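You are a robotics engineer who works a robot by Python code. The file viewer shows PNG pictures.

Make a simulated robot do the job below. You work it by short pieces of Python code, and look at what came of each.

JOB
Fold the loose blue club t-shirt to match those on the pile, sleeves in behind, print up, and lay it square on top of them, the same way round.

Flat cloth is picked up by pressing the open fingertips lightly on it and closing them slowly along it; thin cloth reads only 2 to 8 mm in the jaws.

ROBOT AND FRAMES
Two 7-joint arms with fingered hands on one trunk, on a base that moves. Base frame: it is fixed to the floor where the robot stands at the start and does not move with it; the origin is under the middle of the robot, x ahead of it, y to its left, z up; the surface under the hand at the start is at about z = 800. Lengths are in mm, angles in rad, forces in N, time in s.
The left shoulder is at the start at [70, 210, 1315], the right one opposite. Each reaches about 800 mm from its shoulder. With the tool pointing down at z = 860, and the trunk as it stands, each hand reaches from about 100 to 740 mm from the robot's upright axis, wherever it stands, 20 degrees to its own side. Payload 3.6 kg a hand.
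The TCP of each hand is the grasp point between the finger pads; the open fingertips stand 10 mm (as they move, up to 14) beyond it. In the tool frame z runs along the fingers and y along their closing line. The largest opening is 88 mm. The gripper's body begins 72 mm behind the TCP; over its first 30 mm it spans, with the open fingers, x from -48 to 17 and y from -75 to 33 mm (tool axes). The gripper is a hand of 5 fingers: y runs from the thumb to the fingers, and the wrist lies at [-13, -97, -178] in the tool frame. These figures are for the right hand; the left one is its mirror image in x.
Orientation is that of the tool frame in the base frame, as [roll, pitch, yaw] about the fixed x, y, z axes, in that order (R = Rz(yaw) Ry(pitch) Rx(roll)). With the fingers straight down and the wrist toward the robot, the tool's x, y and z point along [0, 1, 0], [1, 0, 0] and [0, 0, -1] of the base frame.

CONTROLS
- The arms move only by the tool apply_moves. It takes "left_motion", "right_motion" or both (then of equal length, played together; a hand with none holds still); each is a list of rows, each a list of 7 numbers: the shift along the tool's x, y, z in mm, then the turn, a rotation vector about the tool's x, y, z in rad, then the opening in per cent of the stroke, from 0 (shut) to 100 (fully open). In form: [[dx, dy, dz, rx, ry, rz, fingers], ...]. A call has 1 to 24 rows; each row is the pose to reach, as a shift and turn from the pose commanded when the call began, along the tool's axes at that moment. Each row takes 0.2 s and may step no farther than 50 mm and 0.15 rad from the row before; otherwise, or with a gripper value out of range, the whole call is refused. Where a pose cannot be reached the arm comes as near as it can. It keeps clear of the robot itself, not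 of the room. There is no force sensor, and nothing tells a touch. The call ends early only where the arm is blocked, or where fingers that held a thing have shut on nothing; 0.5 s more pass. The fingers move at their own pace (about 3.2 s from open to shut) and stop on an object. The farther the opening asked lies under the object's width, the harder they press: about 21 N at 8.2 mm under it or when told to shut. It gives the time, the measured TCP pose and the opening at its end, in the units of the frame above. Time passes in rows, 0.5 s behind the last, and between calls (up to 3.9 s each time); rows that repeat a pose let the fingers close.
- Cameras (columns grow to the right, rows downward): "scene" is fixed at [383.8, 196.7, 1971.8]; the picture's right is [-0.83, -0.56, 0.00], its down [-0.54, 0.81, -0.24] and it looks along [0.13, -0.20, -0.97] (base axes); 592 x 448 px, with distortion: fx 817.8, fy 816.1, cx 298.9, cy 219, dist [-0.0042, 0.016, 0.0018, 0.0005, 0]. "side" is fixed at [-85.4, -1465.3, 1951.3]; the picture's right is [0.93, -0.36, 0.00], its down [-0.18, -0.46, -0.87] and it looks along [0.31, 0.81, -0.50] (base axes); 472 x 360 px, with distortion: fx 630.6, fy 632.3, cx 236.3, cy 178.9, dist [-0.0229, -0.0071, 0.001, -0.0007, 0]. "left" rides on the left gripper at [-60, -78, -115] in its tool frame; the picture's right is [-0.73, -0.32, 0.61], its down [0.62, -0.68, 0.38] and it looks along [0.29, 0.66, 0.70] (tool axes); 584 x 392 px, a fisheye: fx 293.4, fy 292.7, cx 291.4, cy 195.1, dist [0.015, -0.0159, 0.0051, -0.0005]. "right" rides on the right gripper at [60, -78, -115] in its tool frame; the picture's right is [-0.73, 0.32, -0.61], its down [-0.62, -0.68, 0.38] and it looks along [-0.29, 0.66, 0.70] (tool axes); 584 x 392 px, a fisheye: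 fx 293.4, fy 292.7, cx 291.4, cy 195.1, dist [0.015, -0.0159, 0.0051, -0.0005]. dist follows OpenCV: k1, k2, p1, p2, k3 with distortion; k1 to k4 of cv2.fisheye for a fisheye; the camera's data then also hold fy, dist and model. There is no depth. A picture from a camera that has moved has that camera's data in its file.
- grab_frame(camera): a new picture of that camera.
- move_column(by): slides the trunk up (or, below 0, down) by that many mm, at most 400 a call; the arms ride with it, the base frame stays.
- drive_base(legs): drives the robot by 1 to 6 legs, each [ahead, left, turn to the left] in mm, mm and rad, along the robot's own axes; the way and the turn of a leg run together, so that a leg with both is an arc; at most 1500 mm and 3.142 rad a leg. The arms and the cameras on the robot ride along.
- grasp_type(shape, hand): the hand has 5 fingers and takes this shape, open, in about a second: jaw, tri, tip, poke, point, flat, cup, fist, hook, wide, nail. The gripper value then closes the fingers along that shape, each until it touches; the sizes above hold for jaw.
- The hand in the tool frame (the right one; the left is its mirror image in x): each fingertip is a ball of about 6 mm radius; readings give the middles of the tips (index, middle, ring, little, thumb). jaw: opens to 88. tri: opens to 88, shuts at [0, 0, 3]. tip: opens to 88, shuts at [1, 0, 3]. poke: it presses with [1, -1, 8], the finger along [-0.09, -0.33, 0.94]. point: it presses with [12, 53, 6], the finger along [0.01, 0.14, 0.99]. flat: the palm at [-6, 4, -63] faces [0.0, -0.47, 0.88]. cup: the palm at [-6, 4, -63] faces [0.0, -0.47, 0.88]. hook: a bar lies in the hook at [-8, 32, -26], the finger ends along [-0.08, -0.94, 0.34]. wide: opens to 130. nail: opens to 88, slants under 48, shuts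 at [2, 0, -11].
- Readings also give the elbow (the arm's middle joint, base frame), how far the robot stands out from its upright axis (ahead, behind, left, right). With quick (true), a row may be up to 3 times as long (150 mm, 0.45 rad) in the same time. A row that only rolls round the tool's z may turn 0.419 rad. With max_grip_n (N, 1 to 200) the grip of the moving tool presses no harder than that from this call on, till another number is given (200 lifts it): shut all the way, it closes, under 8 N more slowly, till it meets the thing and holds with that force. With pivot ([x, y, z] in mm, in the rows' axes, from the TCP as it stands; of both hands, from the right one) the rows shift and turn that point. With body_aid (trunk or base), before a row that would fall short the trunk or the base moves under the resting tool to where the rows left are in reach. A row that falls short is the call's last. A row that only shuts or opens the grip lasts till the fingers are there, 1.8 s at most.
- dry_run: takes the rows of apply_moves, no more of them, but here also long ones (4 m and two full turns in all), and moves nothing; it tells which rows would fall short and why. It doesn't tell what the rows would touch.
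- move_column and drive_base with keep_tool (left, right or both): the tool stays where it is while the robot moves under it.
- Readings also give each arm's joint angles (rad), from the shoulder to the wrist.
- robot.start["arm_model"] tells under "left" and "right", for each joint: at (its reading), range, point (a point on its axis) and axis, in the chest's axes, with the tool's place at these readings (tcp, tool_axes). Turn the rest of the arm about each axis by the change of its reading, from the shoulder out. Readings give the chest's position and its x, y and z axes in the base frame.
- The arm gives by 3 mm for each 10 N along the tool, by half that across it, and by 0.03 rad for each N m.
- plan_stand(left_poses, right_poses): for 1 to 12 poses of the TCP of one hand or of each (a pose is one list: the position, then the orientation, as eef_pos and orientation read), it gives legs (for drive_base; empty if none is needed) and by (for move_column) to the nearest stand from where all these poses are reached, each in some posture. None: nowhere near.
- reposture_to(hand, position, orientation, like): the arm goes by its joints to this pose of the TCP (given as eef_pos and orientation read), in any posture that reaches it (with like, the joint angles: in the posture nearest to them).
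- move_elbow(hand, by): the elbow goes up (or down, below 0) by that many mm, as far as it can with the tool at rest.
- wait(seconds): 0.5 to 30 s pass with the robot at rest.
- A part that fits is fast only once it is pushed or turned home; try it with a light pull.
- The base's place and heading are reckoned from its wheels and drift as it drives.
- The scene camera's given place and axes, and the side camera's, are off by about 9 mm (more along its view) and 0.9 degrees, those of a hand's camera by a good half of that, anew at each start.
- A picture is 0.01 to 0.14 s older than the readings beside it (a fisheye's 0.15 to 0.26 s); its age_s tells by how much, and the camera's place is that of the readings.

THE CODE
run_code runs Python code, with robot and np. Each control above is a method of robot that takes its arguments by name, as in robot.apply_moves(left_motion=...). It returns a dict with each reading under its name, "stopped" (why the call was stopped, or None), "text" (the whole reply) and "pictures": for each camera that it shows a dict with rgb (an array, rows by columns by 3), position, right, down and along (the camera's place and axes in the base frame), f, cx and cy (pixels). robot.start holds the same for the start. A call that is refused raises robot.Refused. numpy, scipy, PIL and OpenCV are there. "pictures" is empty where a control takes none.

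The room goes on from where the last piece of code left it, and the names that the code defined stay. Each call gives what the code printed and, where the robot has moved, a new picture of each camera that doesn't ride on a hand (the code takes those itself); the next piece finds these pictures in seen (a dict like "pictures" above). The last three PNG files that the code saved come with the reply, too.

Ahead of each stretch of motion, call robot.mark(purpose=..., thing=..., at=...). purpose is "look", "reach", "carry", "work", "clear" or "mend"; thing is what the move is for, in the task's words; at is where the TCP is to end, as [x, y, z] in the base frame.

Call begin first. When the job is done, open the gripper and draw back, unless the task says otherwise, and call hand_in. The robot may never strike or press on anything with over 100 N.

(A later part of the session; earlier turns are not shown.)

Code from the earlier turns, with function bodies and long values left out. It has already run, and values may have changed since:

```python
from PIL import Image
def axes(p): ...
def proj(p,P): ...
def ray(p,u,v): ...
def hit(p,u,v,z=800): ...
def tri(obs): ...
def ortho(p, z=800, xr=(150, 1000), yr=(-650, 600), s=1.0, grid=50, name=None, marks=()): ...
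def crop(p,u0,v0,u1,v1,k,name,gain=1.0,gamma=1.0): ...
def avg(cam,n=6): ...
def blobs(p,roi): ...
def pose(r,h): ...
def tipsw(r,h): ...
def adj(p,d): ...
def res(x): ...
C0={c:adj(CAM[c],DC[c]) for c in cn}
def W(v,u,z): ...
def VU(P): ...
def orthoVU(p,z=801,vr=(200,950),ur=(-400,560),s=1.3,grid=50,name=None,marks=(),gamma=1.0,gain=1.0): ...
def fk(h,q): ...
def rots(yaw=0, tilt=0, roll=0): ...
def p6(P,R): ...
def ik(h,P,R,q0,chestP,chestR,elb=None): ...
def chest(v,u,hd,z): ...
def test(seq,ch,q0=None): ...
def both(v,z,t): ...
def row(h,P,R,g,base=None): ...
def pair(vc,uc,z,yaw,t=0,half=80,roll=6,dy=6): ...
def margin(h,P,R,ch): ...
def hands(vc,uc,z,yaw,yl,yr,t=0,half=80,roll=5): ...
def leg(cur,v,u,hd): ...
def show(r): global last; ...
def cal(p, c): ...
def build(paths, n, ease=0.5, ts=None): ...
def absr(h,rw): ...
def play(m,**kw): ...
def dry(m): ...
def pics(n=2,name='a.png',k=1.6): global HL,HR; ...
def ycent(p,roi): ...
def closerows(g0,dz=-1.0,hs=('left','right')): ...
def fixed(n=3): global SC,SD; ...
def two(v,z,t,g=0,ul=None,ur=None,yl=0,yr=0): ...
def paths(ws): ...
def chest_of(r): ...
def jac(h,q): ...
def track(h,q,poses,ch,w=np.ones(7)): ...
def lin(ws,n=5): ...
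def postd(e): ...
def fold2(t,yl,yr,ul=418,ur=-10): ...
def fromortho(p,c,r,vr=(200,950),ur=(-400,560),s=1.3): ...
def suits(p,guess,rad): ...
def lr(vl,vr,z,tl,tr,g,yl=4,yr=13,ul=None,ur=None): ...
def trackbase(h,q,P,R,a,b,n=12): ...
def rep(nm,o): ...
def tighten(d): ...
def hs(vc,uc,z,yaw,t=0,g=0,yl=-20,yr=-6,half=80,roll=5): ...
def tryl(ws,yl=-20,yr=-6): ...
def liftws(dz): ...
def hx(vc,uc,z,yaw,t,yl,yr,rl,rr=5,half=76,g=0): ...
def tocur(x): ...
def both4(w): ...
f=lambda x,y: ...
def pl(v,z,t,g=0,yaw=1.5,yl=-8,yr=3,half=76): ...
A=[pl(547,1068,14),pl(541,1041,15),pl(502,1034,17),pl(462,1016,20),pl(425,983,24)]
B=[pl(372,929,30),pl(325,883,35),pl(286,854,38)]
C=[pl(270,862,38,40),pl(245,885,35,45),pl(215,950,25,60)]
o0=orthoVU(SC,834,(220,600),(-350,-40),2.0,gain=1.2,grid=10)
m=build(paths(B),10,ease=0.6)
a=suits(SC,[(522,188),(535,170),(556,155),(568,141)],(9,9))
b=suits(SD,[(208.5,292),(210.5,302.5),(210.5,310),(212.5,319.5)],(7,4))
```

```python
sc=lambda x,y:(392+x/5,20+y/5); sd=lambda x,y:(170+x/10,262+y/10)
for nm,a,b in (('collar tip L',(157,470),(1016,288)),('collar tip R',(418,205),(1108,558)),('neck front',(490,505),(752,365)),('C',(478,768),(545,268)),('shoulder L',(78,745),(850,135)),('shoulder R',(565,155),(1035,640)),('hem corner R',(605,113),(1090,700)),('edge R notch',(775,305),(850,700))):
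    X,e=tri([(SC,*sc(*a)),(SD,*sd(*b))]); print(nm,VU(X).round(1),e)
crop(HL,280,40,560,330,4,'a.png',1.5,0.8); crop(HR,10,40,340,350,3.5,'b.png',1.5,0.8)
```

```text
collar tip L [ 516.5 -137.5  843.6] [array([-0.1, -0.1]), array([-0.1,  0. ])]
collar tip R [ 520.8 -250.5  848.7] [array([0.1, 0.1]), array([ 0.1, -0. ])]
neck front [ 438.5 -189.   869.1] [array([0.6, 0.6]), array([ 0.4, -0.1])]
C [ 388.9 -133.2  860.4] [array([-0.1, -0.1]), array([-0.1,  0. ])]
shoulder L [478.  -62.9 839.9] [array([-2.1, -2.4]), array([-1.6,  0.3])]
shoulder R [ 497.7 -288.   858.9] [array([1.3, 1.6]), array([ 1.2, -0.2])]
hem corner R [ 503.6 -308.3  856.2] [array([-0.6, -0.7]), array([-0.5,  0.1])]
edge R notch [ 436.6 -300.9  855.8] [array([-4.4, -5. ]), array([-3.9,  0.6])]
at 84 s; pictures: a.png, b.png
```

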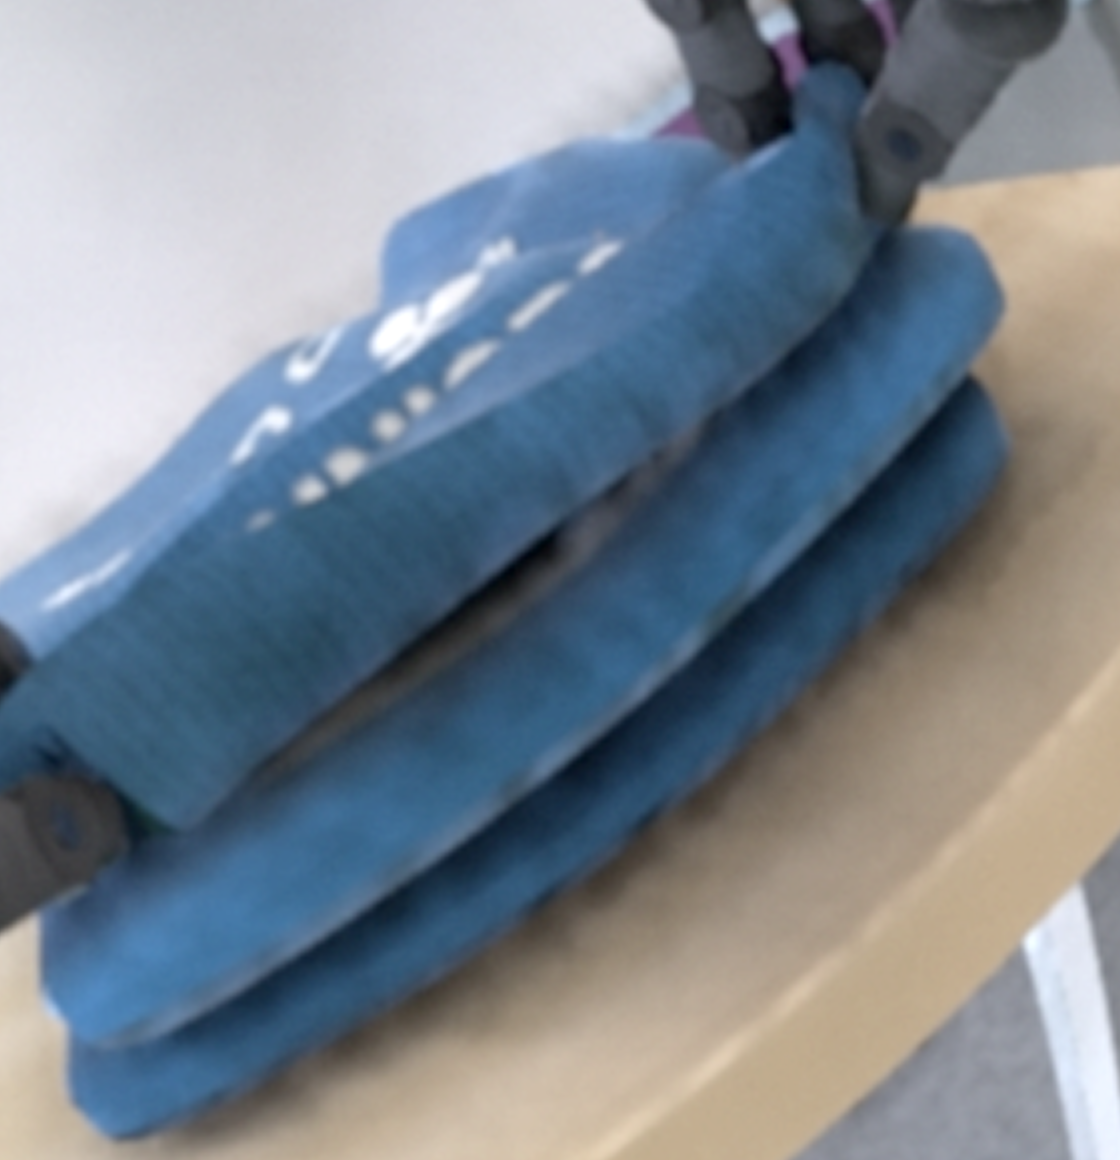

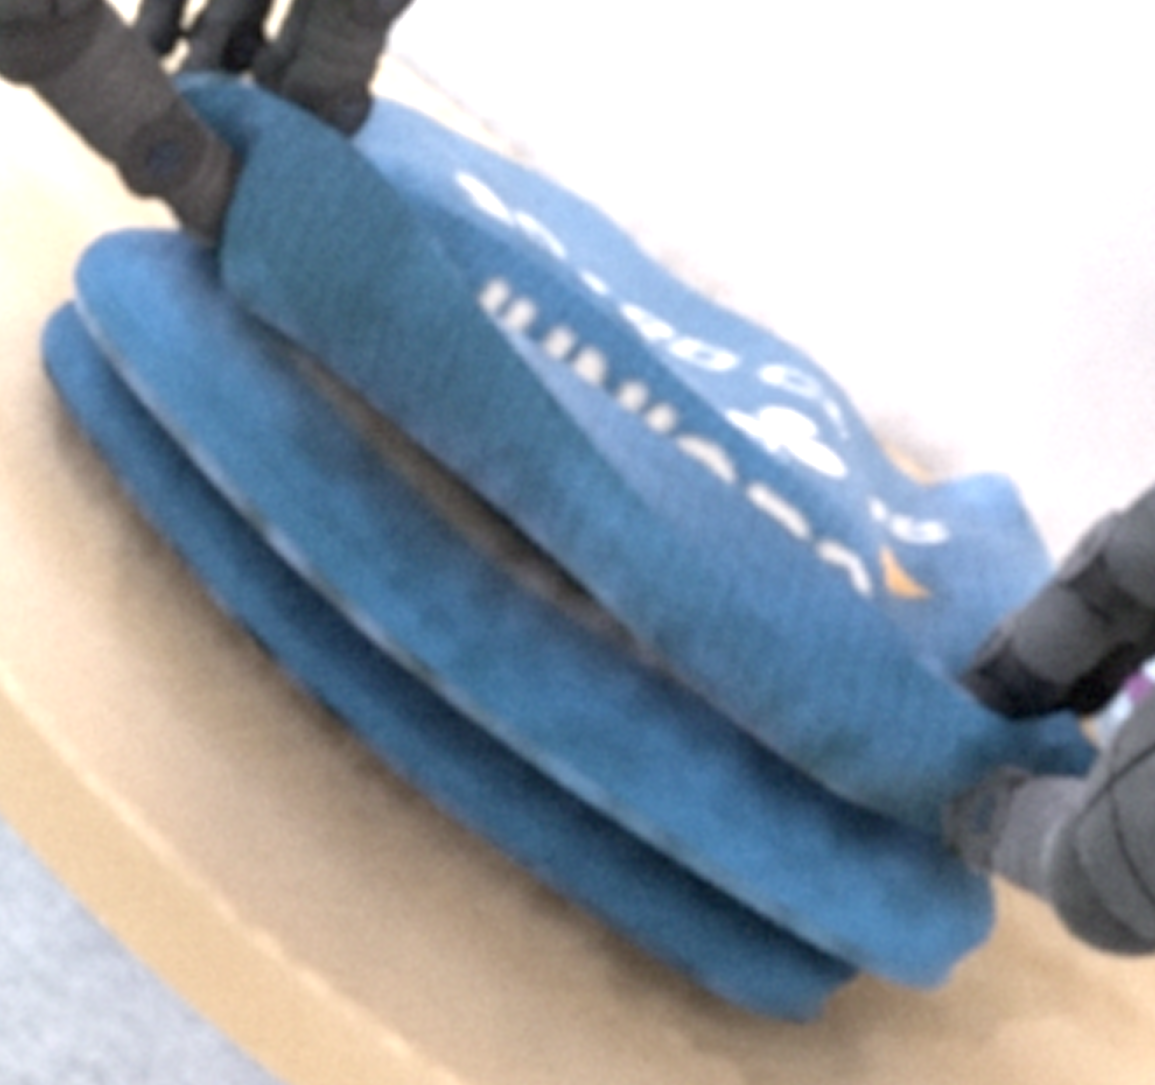

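```python
robot.mark(purpose='clear',thing="the folded t-shirt on the pile",at=pl(238,905,30)[0][0].tolist())
ws=[pl(283,858,38,18),pl(278,864,38,34),pl(254,875,37,44),pl(240,908,29,56,half=86)]
m=build(paths(ws),11,ease=0,ts=np.array([0,3,6,8.5,11])/11)
if dry(m):
    r=play(m); pics(3); fixed(6); crop(SD,170,262,290,360,10,'c.png',1.4,0.8)
    o0=orthoVU(C0['scene'],834,(220,600),(-350,-40),2.0,gain=1.2,grid=10)
    o1=orthoVU(SC,855,(220,600),(-350,-40),2.0,gain=1.2,grid=10)
    Image.fromarray(np.hstack([o0,o1])).save('b.png')
```

```text
every row is in reach
t 87.1 stopped None base [-51.7, -116.0, -0.225] chest z 1399.5
left VUz [ 236.4 -110.   908.3] err [-1.4  0.4  0.3] rot [-0.1 -0.3 -0.1] open 47.4 elb [ -72.  168. 1129.] q [-0.47  0.36 -0.92  1.83 -1.46 -0.76  1.67]
right VUz [ 241.9 -282.5  907.5] err [-0.4 -0.2 -0.5] rot [-0.1  0.1  0.2] open 48.5 elb [  48. -559. 1185.] q [-0.04  0.9  -1.44  1.94 -1.25 -1.16  2.07]
at 87 s; pictures: scene, side, a.png, c.png, b.png
```

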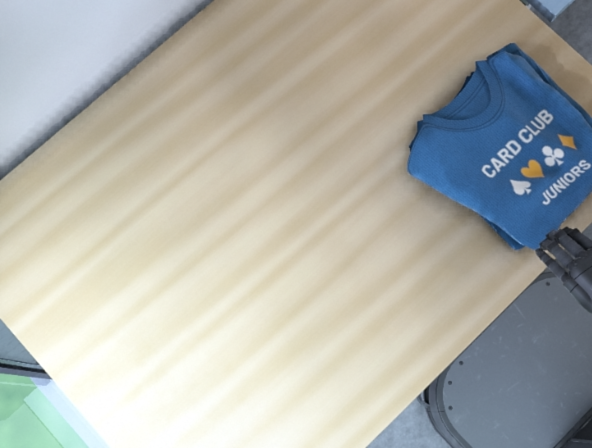

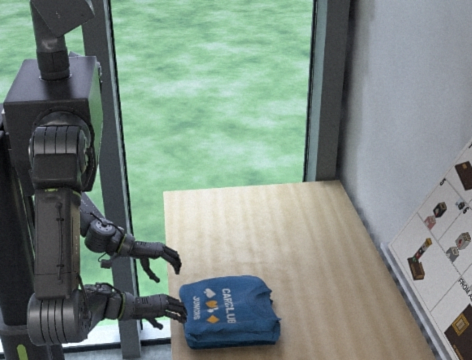

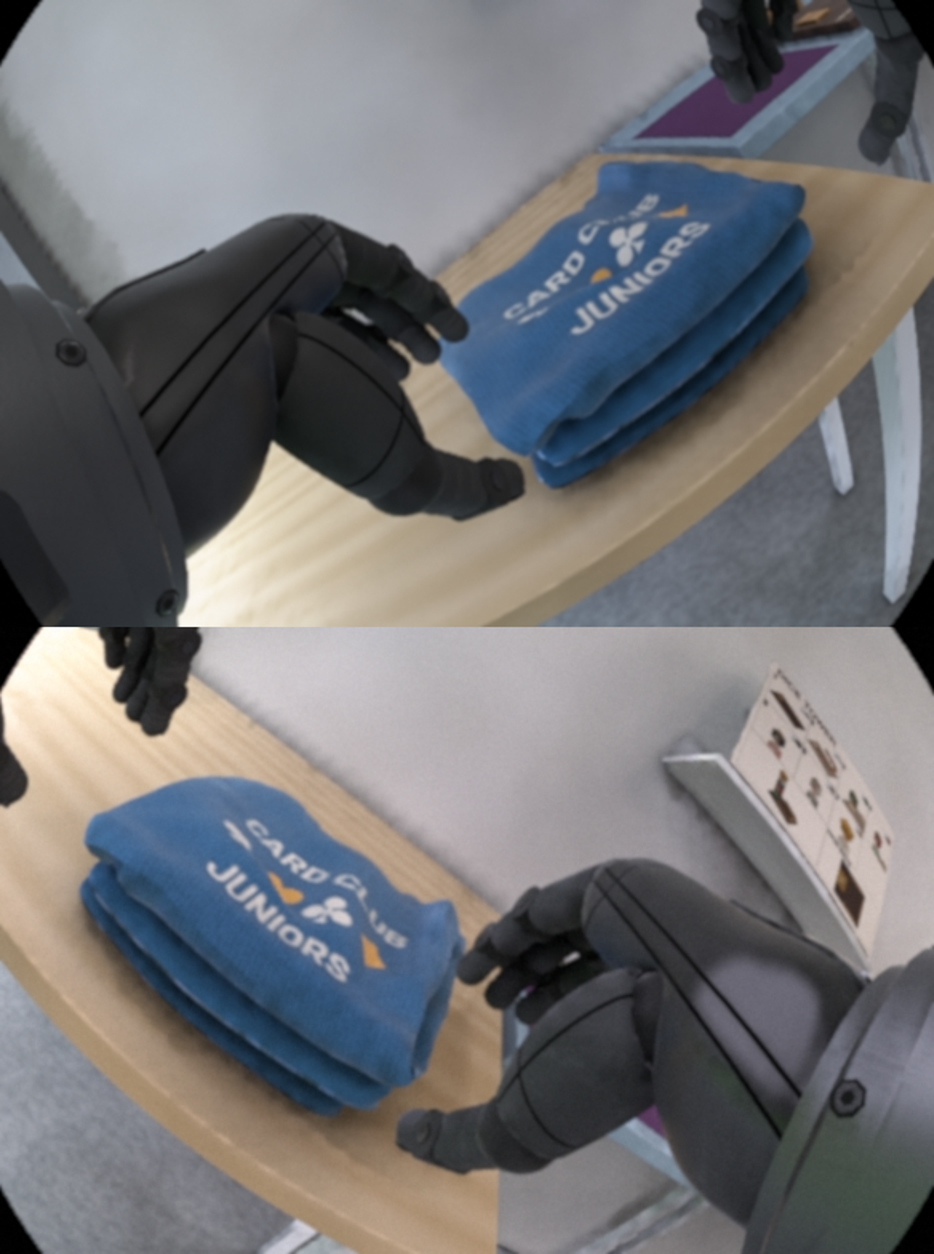

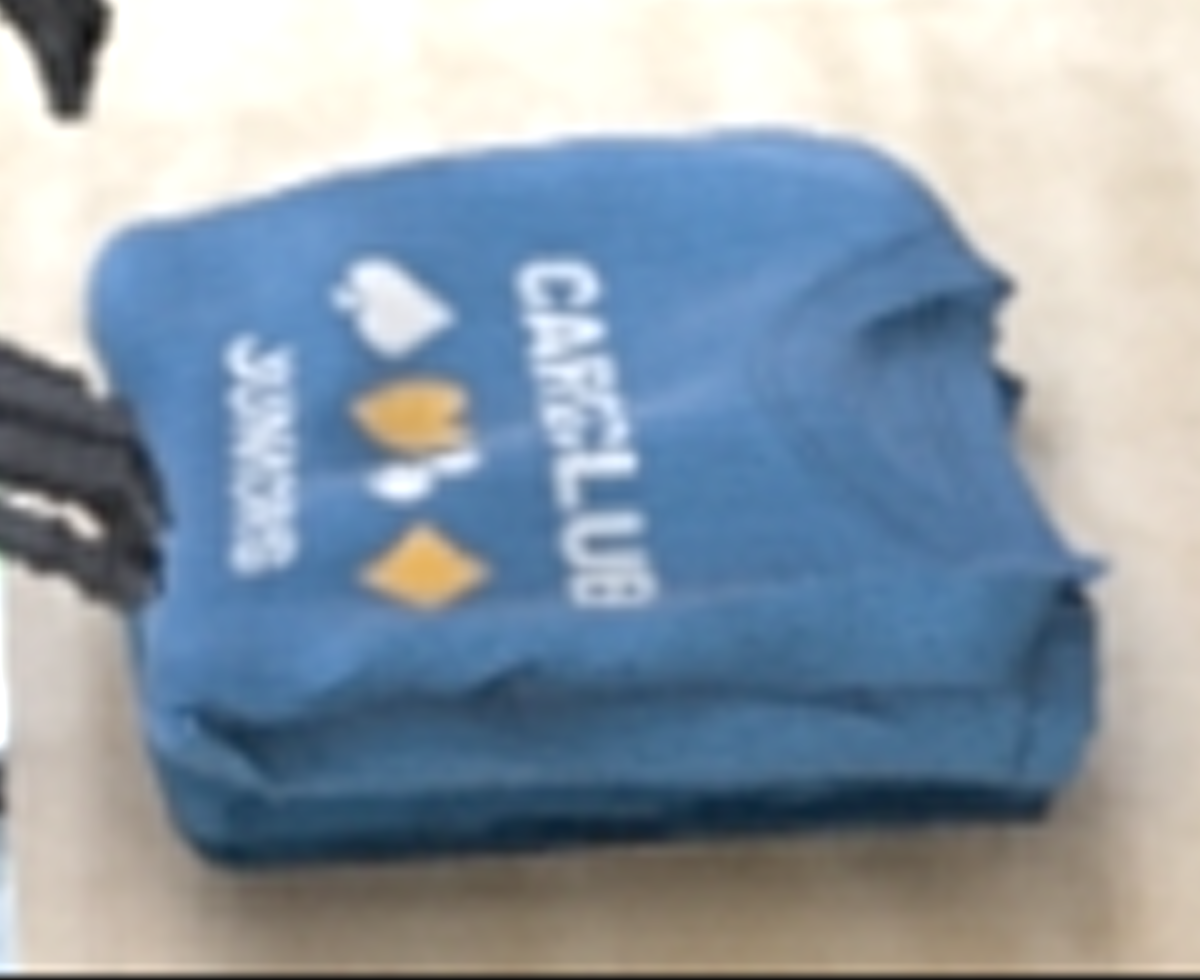

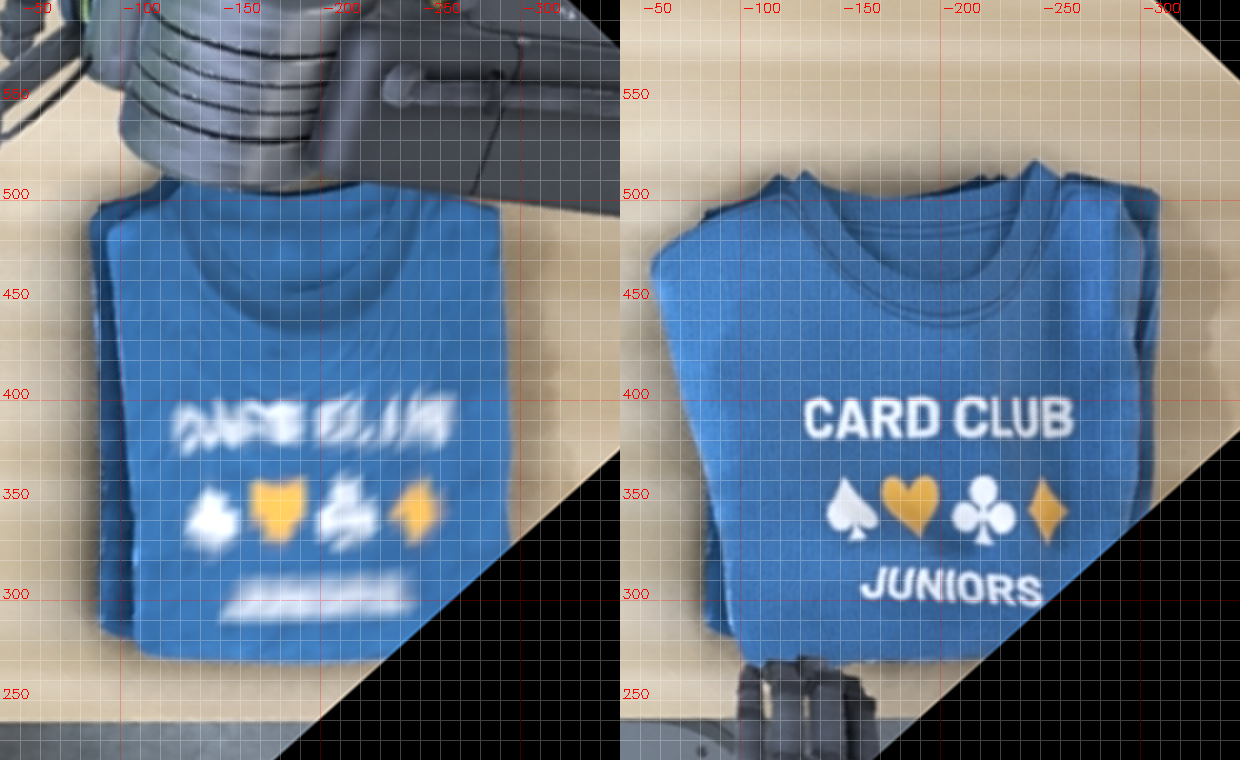

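```python
def sq(vl,ul,zl,vr,ur,zr,t=0,g=72): return (W(vl,ul,zl),rots(1,t),g),(W(vr,ur,zr),rots(1,t),g)
app=[sq(305,-62,922,312,-322,924,18,64),sq(400,-30,888,410,-338,895,5),sq(428,-27,838,441,-336,849)]
push=[sq(428,-48,842,441,-320,849),sq(428,-68,855,441,-308,849),sq(428,-84,866,441,-301,850)]
dry(build(paths(app+push),22,ease=0))
m=build(paths(app),12,ease=0.8)
if dry(m):
    robot.mark(purpose='reach',thing="the folded t-shirt's overhanging corners",at=app[-1][0][0].tolist())
    r=play(m); pics(3); fixed(4); crop(SD,170,240,310,360,8,'c.png',1.4,0.8); crop(SC,350,0,592,260,4,'b.png',1.2,0.8)
```

```text
every row is in reach
every row is in reach
t 90.1 stopped None base [-51.7, -116.0, -0.225] chest z 1400.0
left VUz [427.2 -26.5 838.1] err [-0.8  0.5  0.1] rot [ 0.2 -0.1 -0. ] open 61.4 elb [  95.  140. 1101.] q [ 0.09  0.25 -0.67  1.46 -0.22 -0.88  0.84]
right VUz [ 441.3 -336.   848.6] err [ 0.3 -0.  -0.4] rot [-0.2  0.  -0. ] open 62.5 elb [ 174. -526. 1189.] q [ 0.48  0.76 -1.31  1.52  0.02 -0.75  1.36]
at 90 s; pictures: scene, side, a.png, c.png, b.png
```

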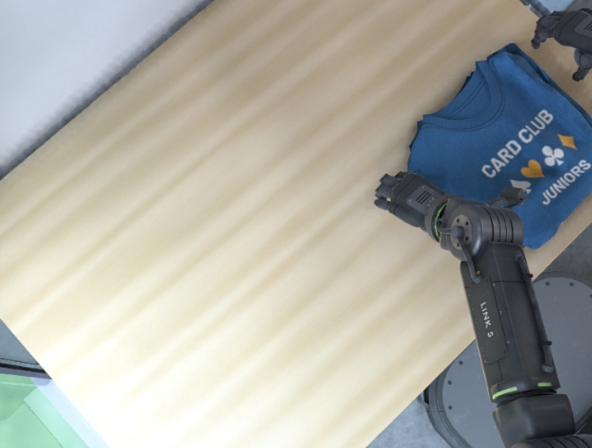

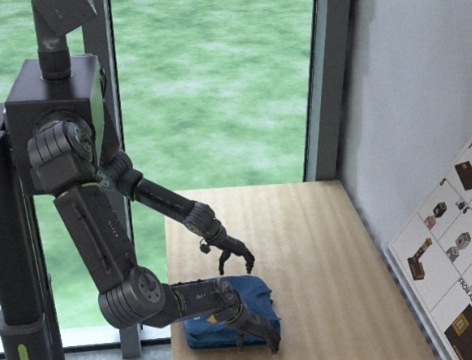

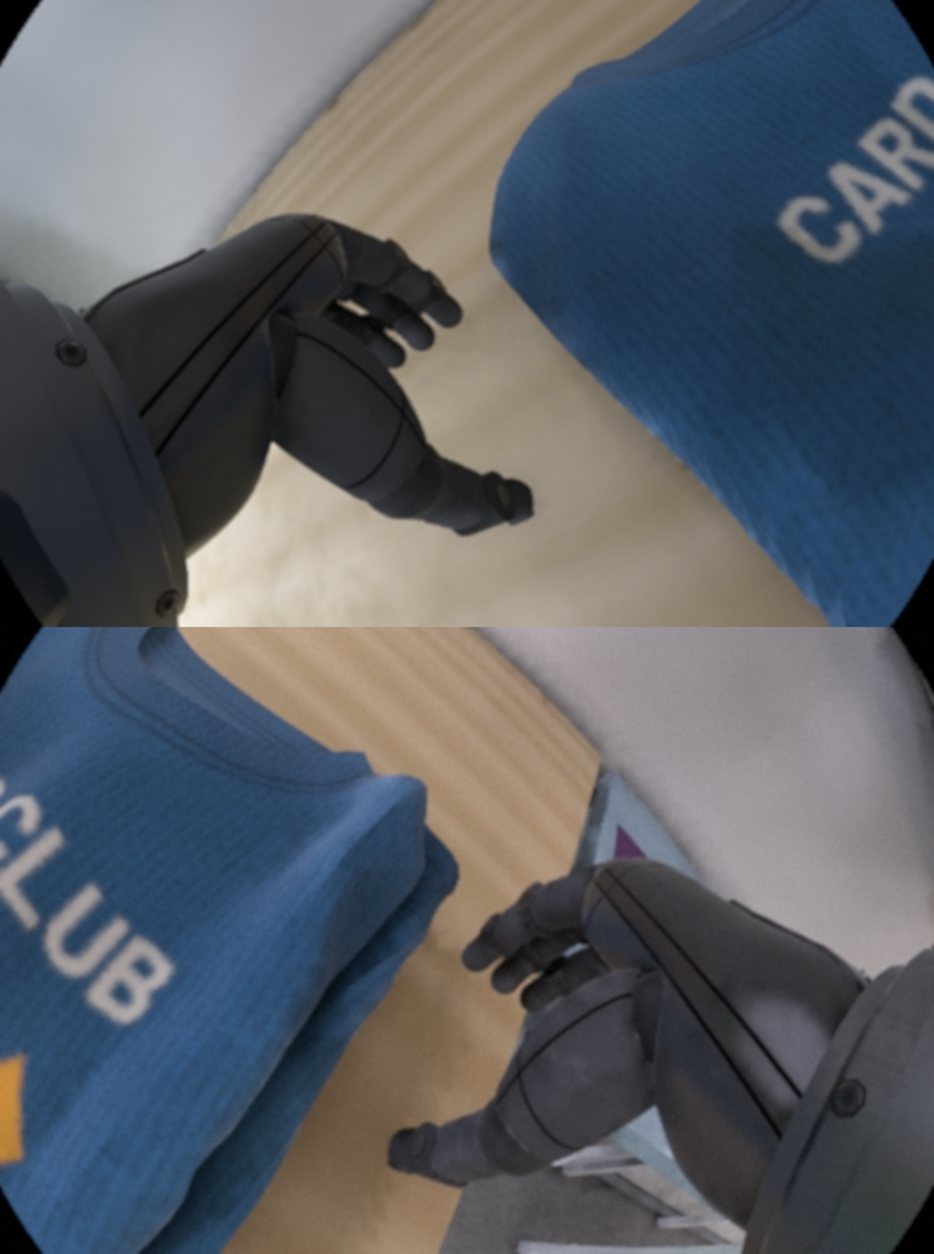

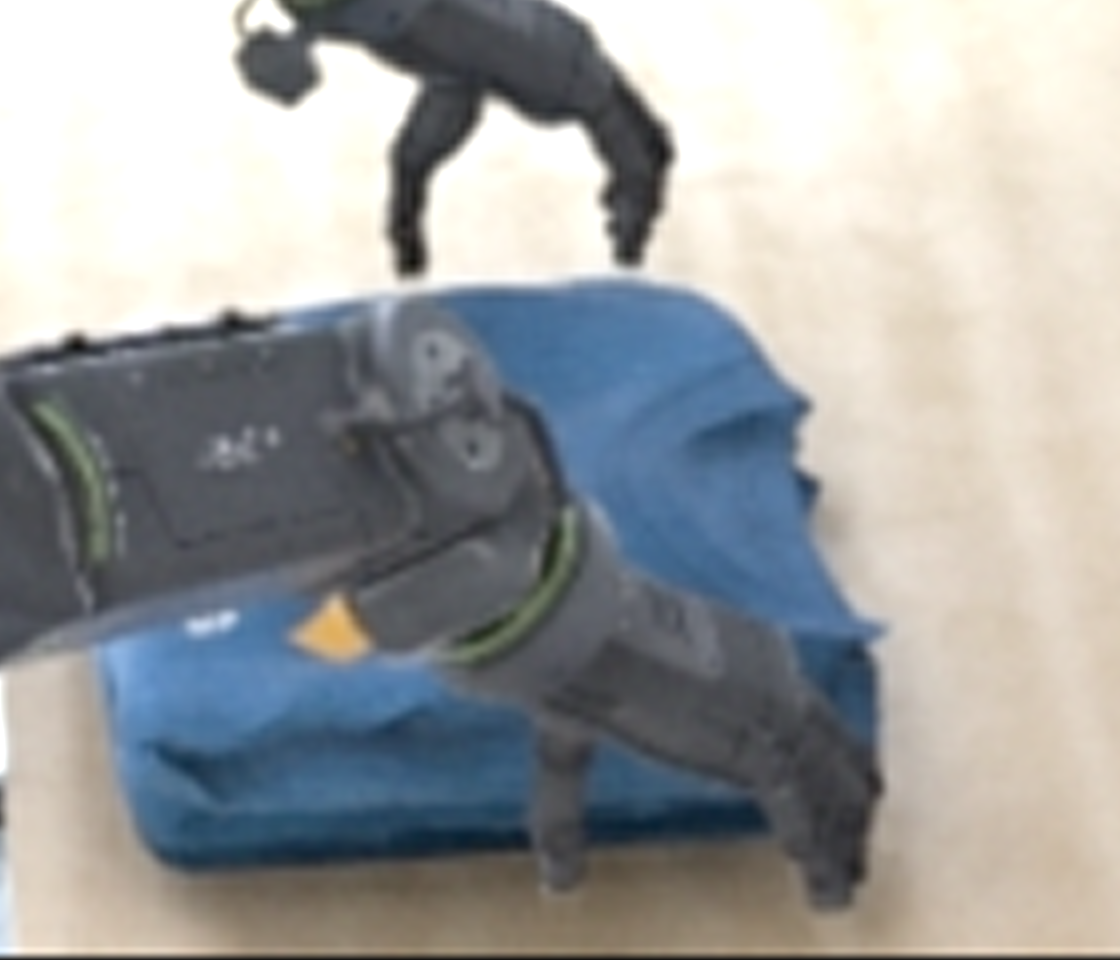

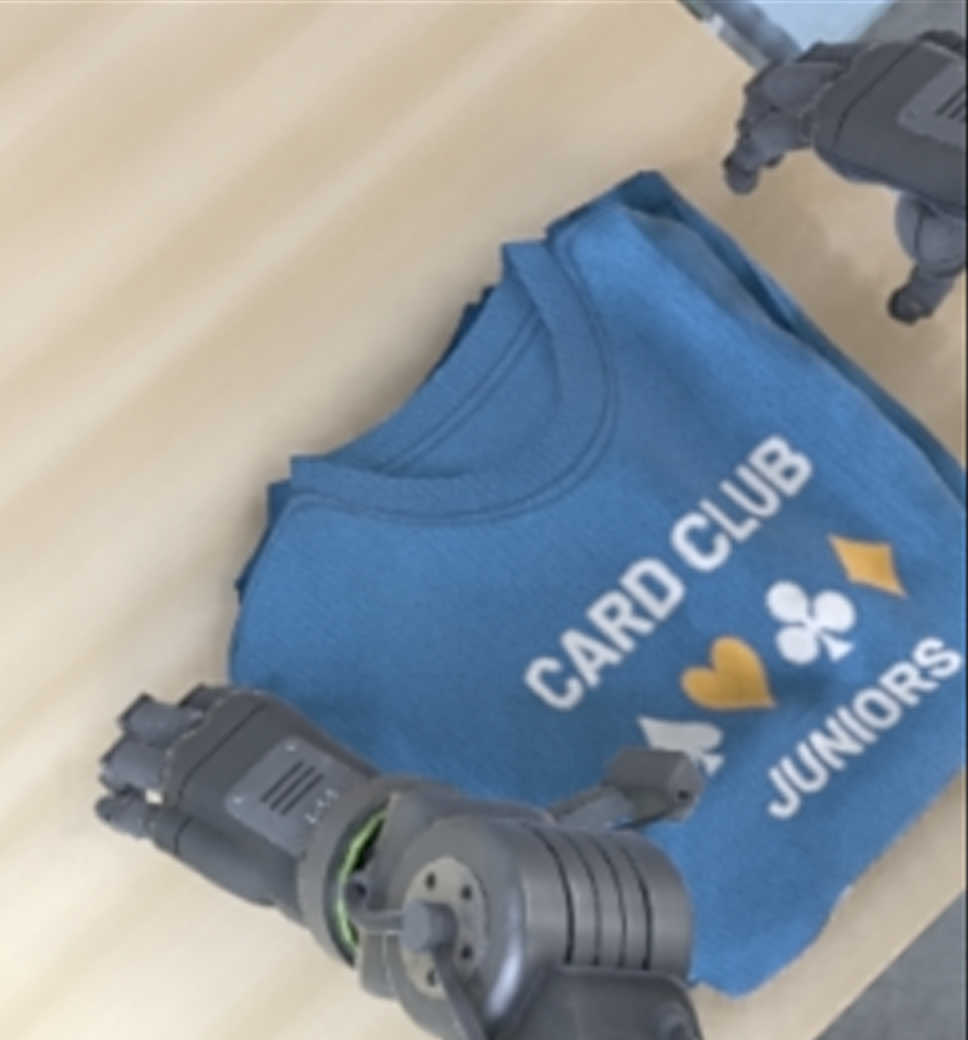

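```python
X,e=tri([(SC,408.5,171),(HL,*f(493,260))]); print('left corner',VU(X).round(1),e)
X2,e=tri([(SC,350+655/4,172/4),(HR,*f(457,868-627))]); print('right hem corner',VU(X2).round(1),e)
print(VU(tipsw(last,'left')).round(),VU(tipsw(last,'right')).round())
```

```text
left corner [468.9 -58.9 839.4] [array([-0.5,  1.9]), array([ 1.2, -4.7])]
right hem corner [ 500.9 -307.5  853.2] [array([-0.8,  1.4]), array([3.8, 0.8])]
[[465. -32. 834.]
 [465. -16. 835.]
 [463.  -3. 836.]
 [464.  10. 849.]
 [389. -27. 836.]] [[ 478. -331.  846.]
 [ 479. -345.  845.]
 [ 480. -359.  849.]
 [ 481. -371.  860.]
 [ 403. -337.  845.]]
at 90 s; pictures: none, as the robot has not moved
```

```python
push=[sq(421,-43,835,441,-322,849),sq(420,-64,847,441,-309,849),sq(420,-87,863,441,-301,850)]
m=build(paths(push),9,ease=0.5)
if dry(m):
    robot.mark(purpose='work',thing="square the folded t-shirt on the pile",at=push[-1][0][0].tolist())
    r=play(m); pics(3); fixed(4); crop(SD,170,240,310,360,8,'c.png',1.4,0.8); crop(SC,350,0,592,260,4,'b.png',1.2,0.8)
```

```text
every row is in reach
t 93.4 stopped None base [-51.7, -116.0, -0.225] chest z 1400.4
left VUz [419.5 -87.1 863. ] err [-0.5 -0.1  0. ] rot [ 0.1 -0.1 -0. ] open 61.4 elb [  95.  102. 1097.] q [ 0.08  0.12 -0.71  1.5  -0.32 -1.01  0.86]
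right VUz [ 440.7 -300.8  849.9] err [-0.3  0.2 -0.1] rot [-0.2  0.  -0. ] open 63.6 elb [ 183. -508. 1180.] q [ 0.5   0.68 -1.33  1.53  0.   -0.83  1.38]
at 93 s; pictures: scene, side, a.png, c.png, b.png
```

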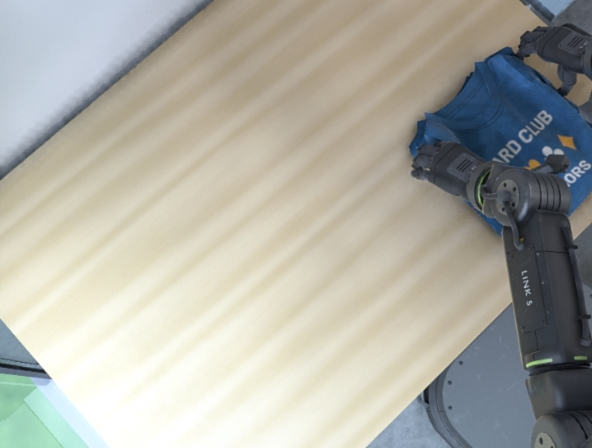

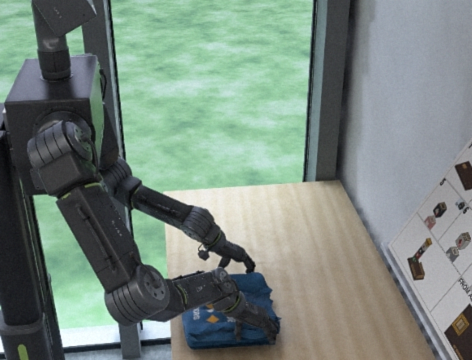

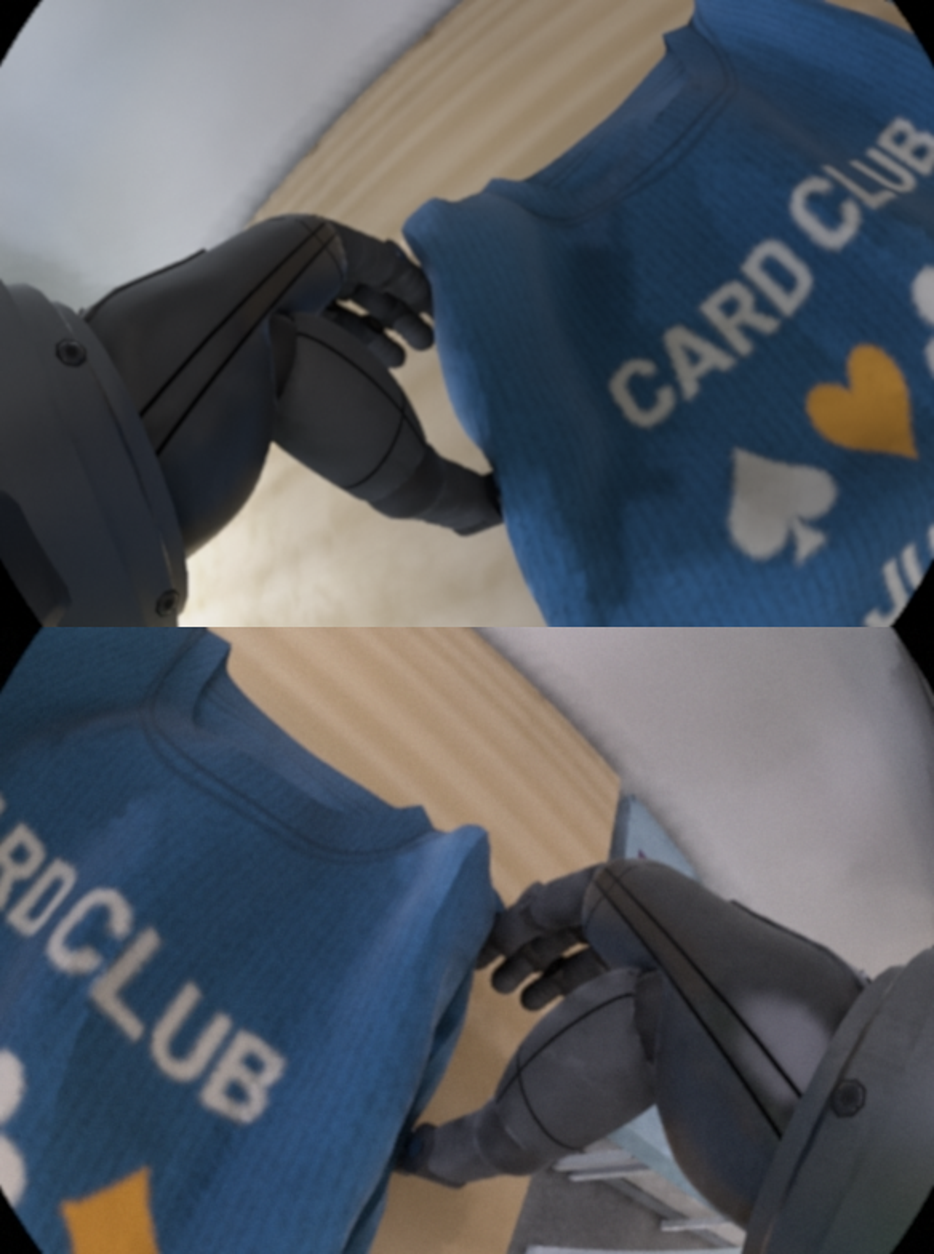

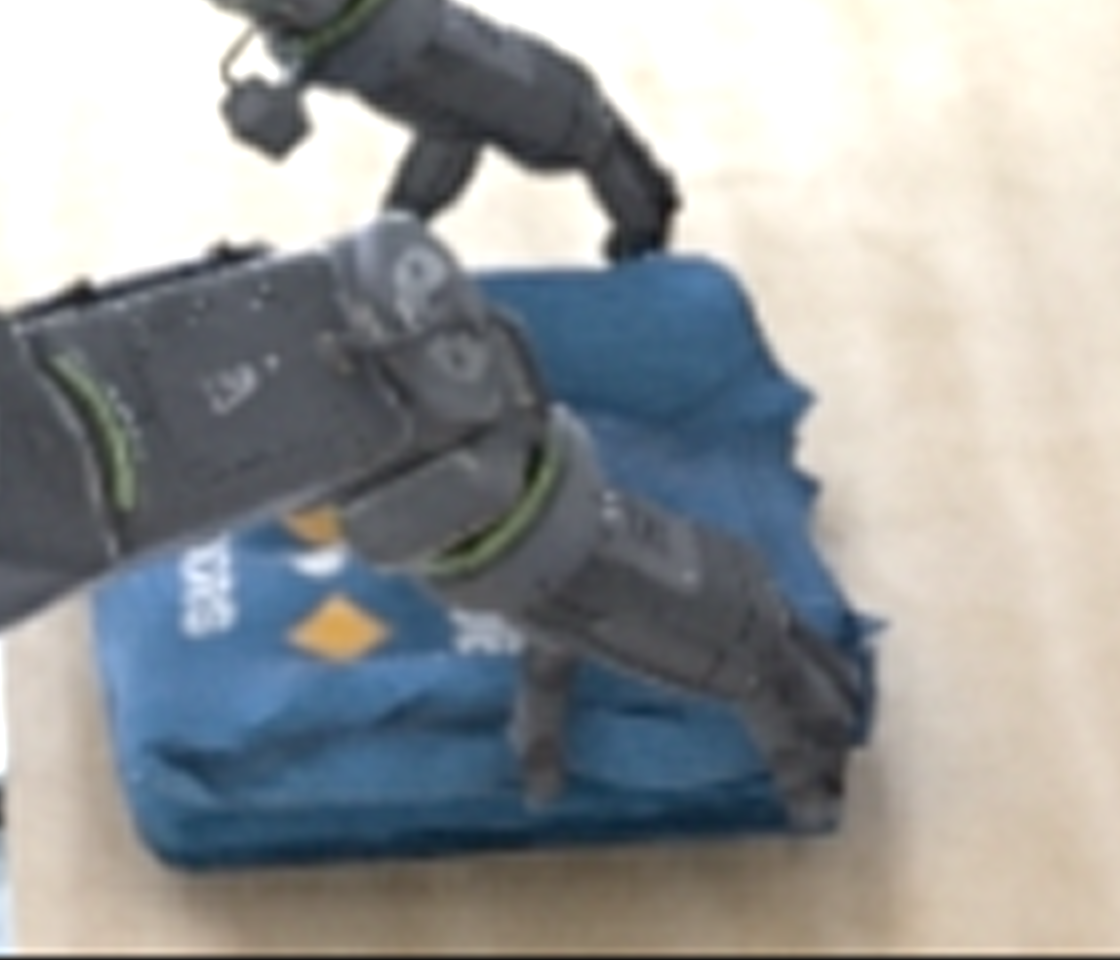

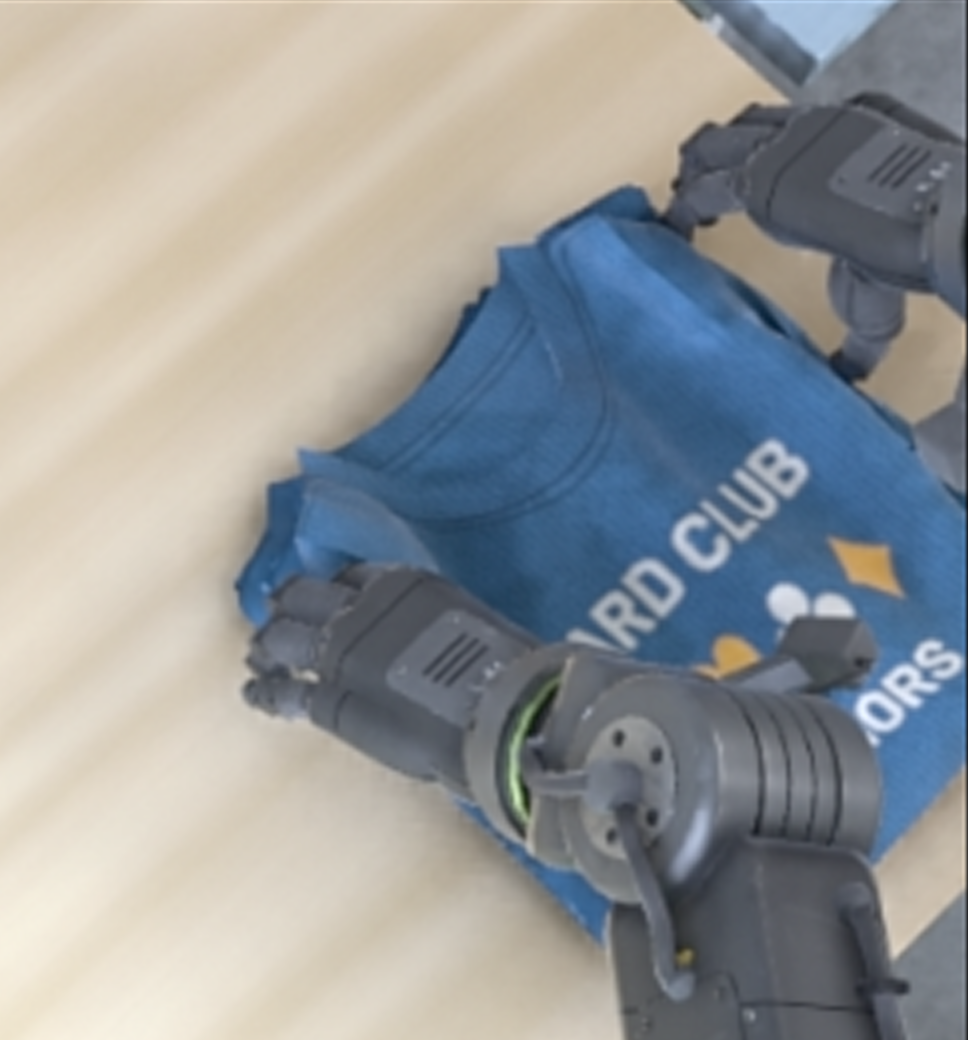

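```python
ws=[((W(420,-104,867),rots(1,0,-10),72),(W(441,-298,850),rots(1,0),72)),((W(421,-124,868),rots(-2,0,-17),72),(W(441,-295,850),rots(1,0),72))]
m=build(paths(ws),7,ease=0.5)
if dry(m):
    robot.mark(purpose='work',thing="tuck the t-shirt's left corner in",at=ws[-1][0][0].tolist())
    r=play(m); pics(3); fixed(4); crop(SD,170,240,310,360,8,'c.png',1.4,0.8); crop(SC,350,0,592,260,4,'b.png',1.2,0.8)
```

```text
every row is in reach
t 95.4 stopped None base [-51.7, -116.0, -0.225] chest z 1399.7
left VUz [ 419.5 -123.5  868.9] err [-1.5  0.5  0.9] rot [ 0.2 -0.  -0.1] open 61.8 elb [ 103.  127. 1100.] q [ 0.12  0.21 -0.76  1.5  -0.04 -0.79  0.91]
right VUz [ 441.1 -295.5  850.7] err [ 0.1 -0.5  0.7] rot [-0.3 -0.   0.1] open 51.1 elb [ 183. -505. 1177.] q [ 0.5   0.67 -1.33  1.53  0.   -0.84  1.38]
at 96 s; pictures: scene, side, a.png, c.png, b.png
```

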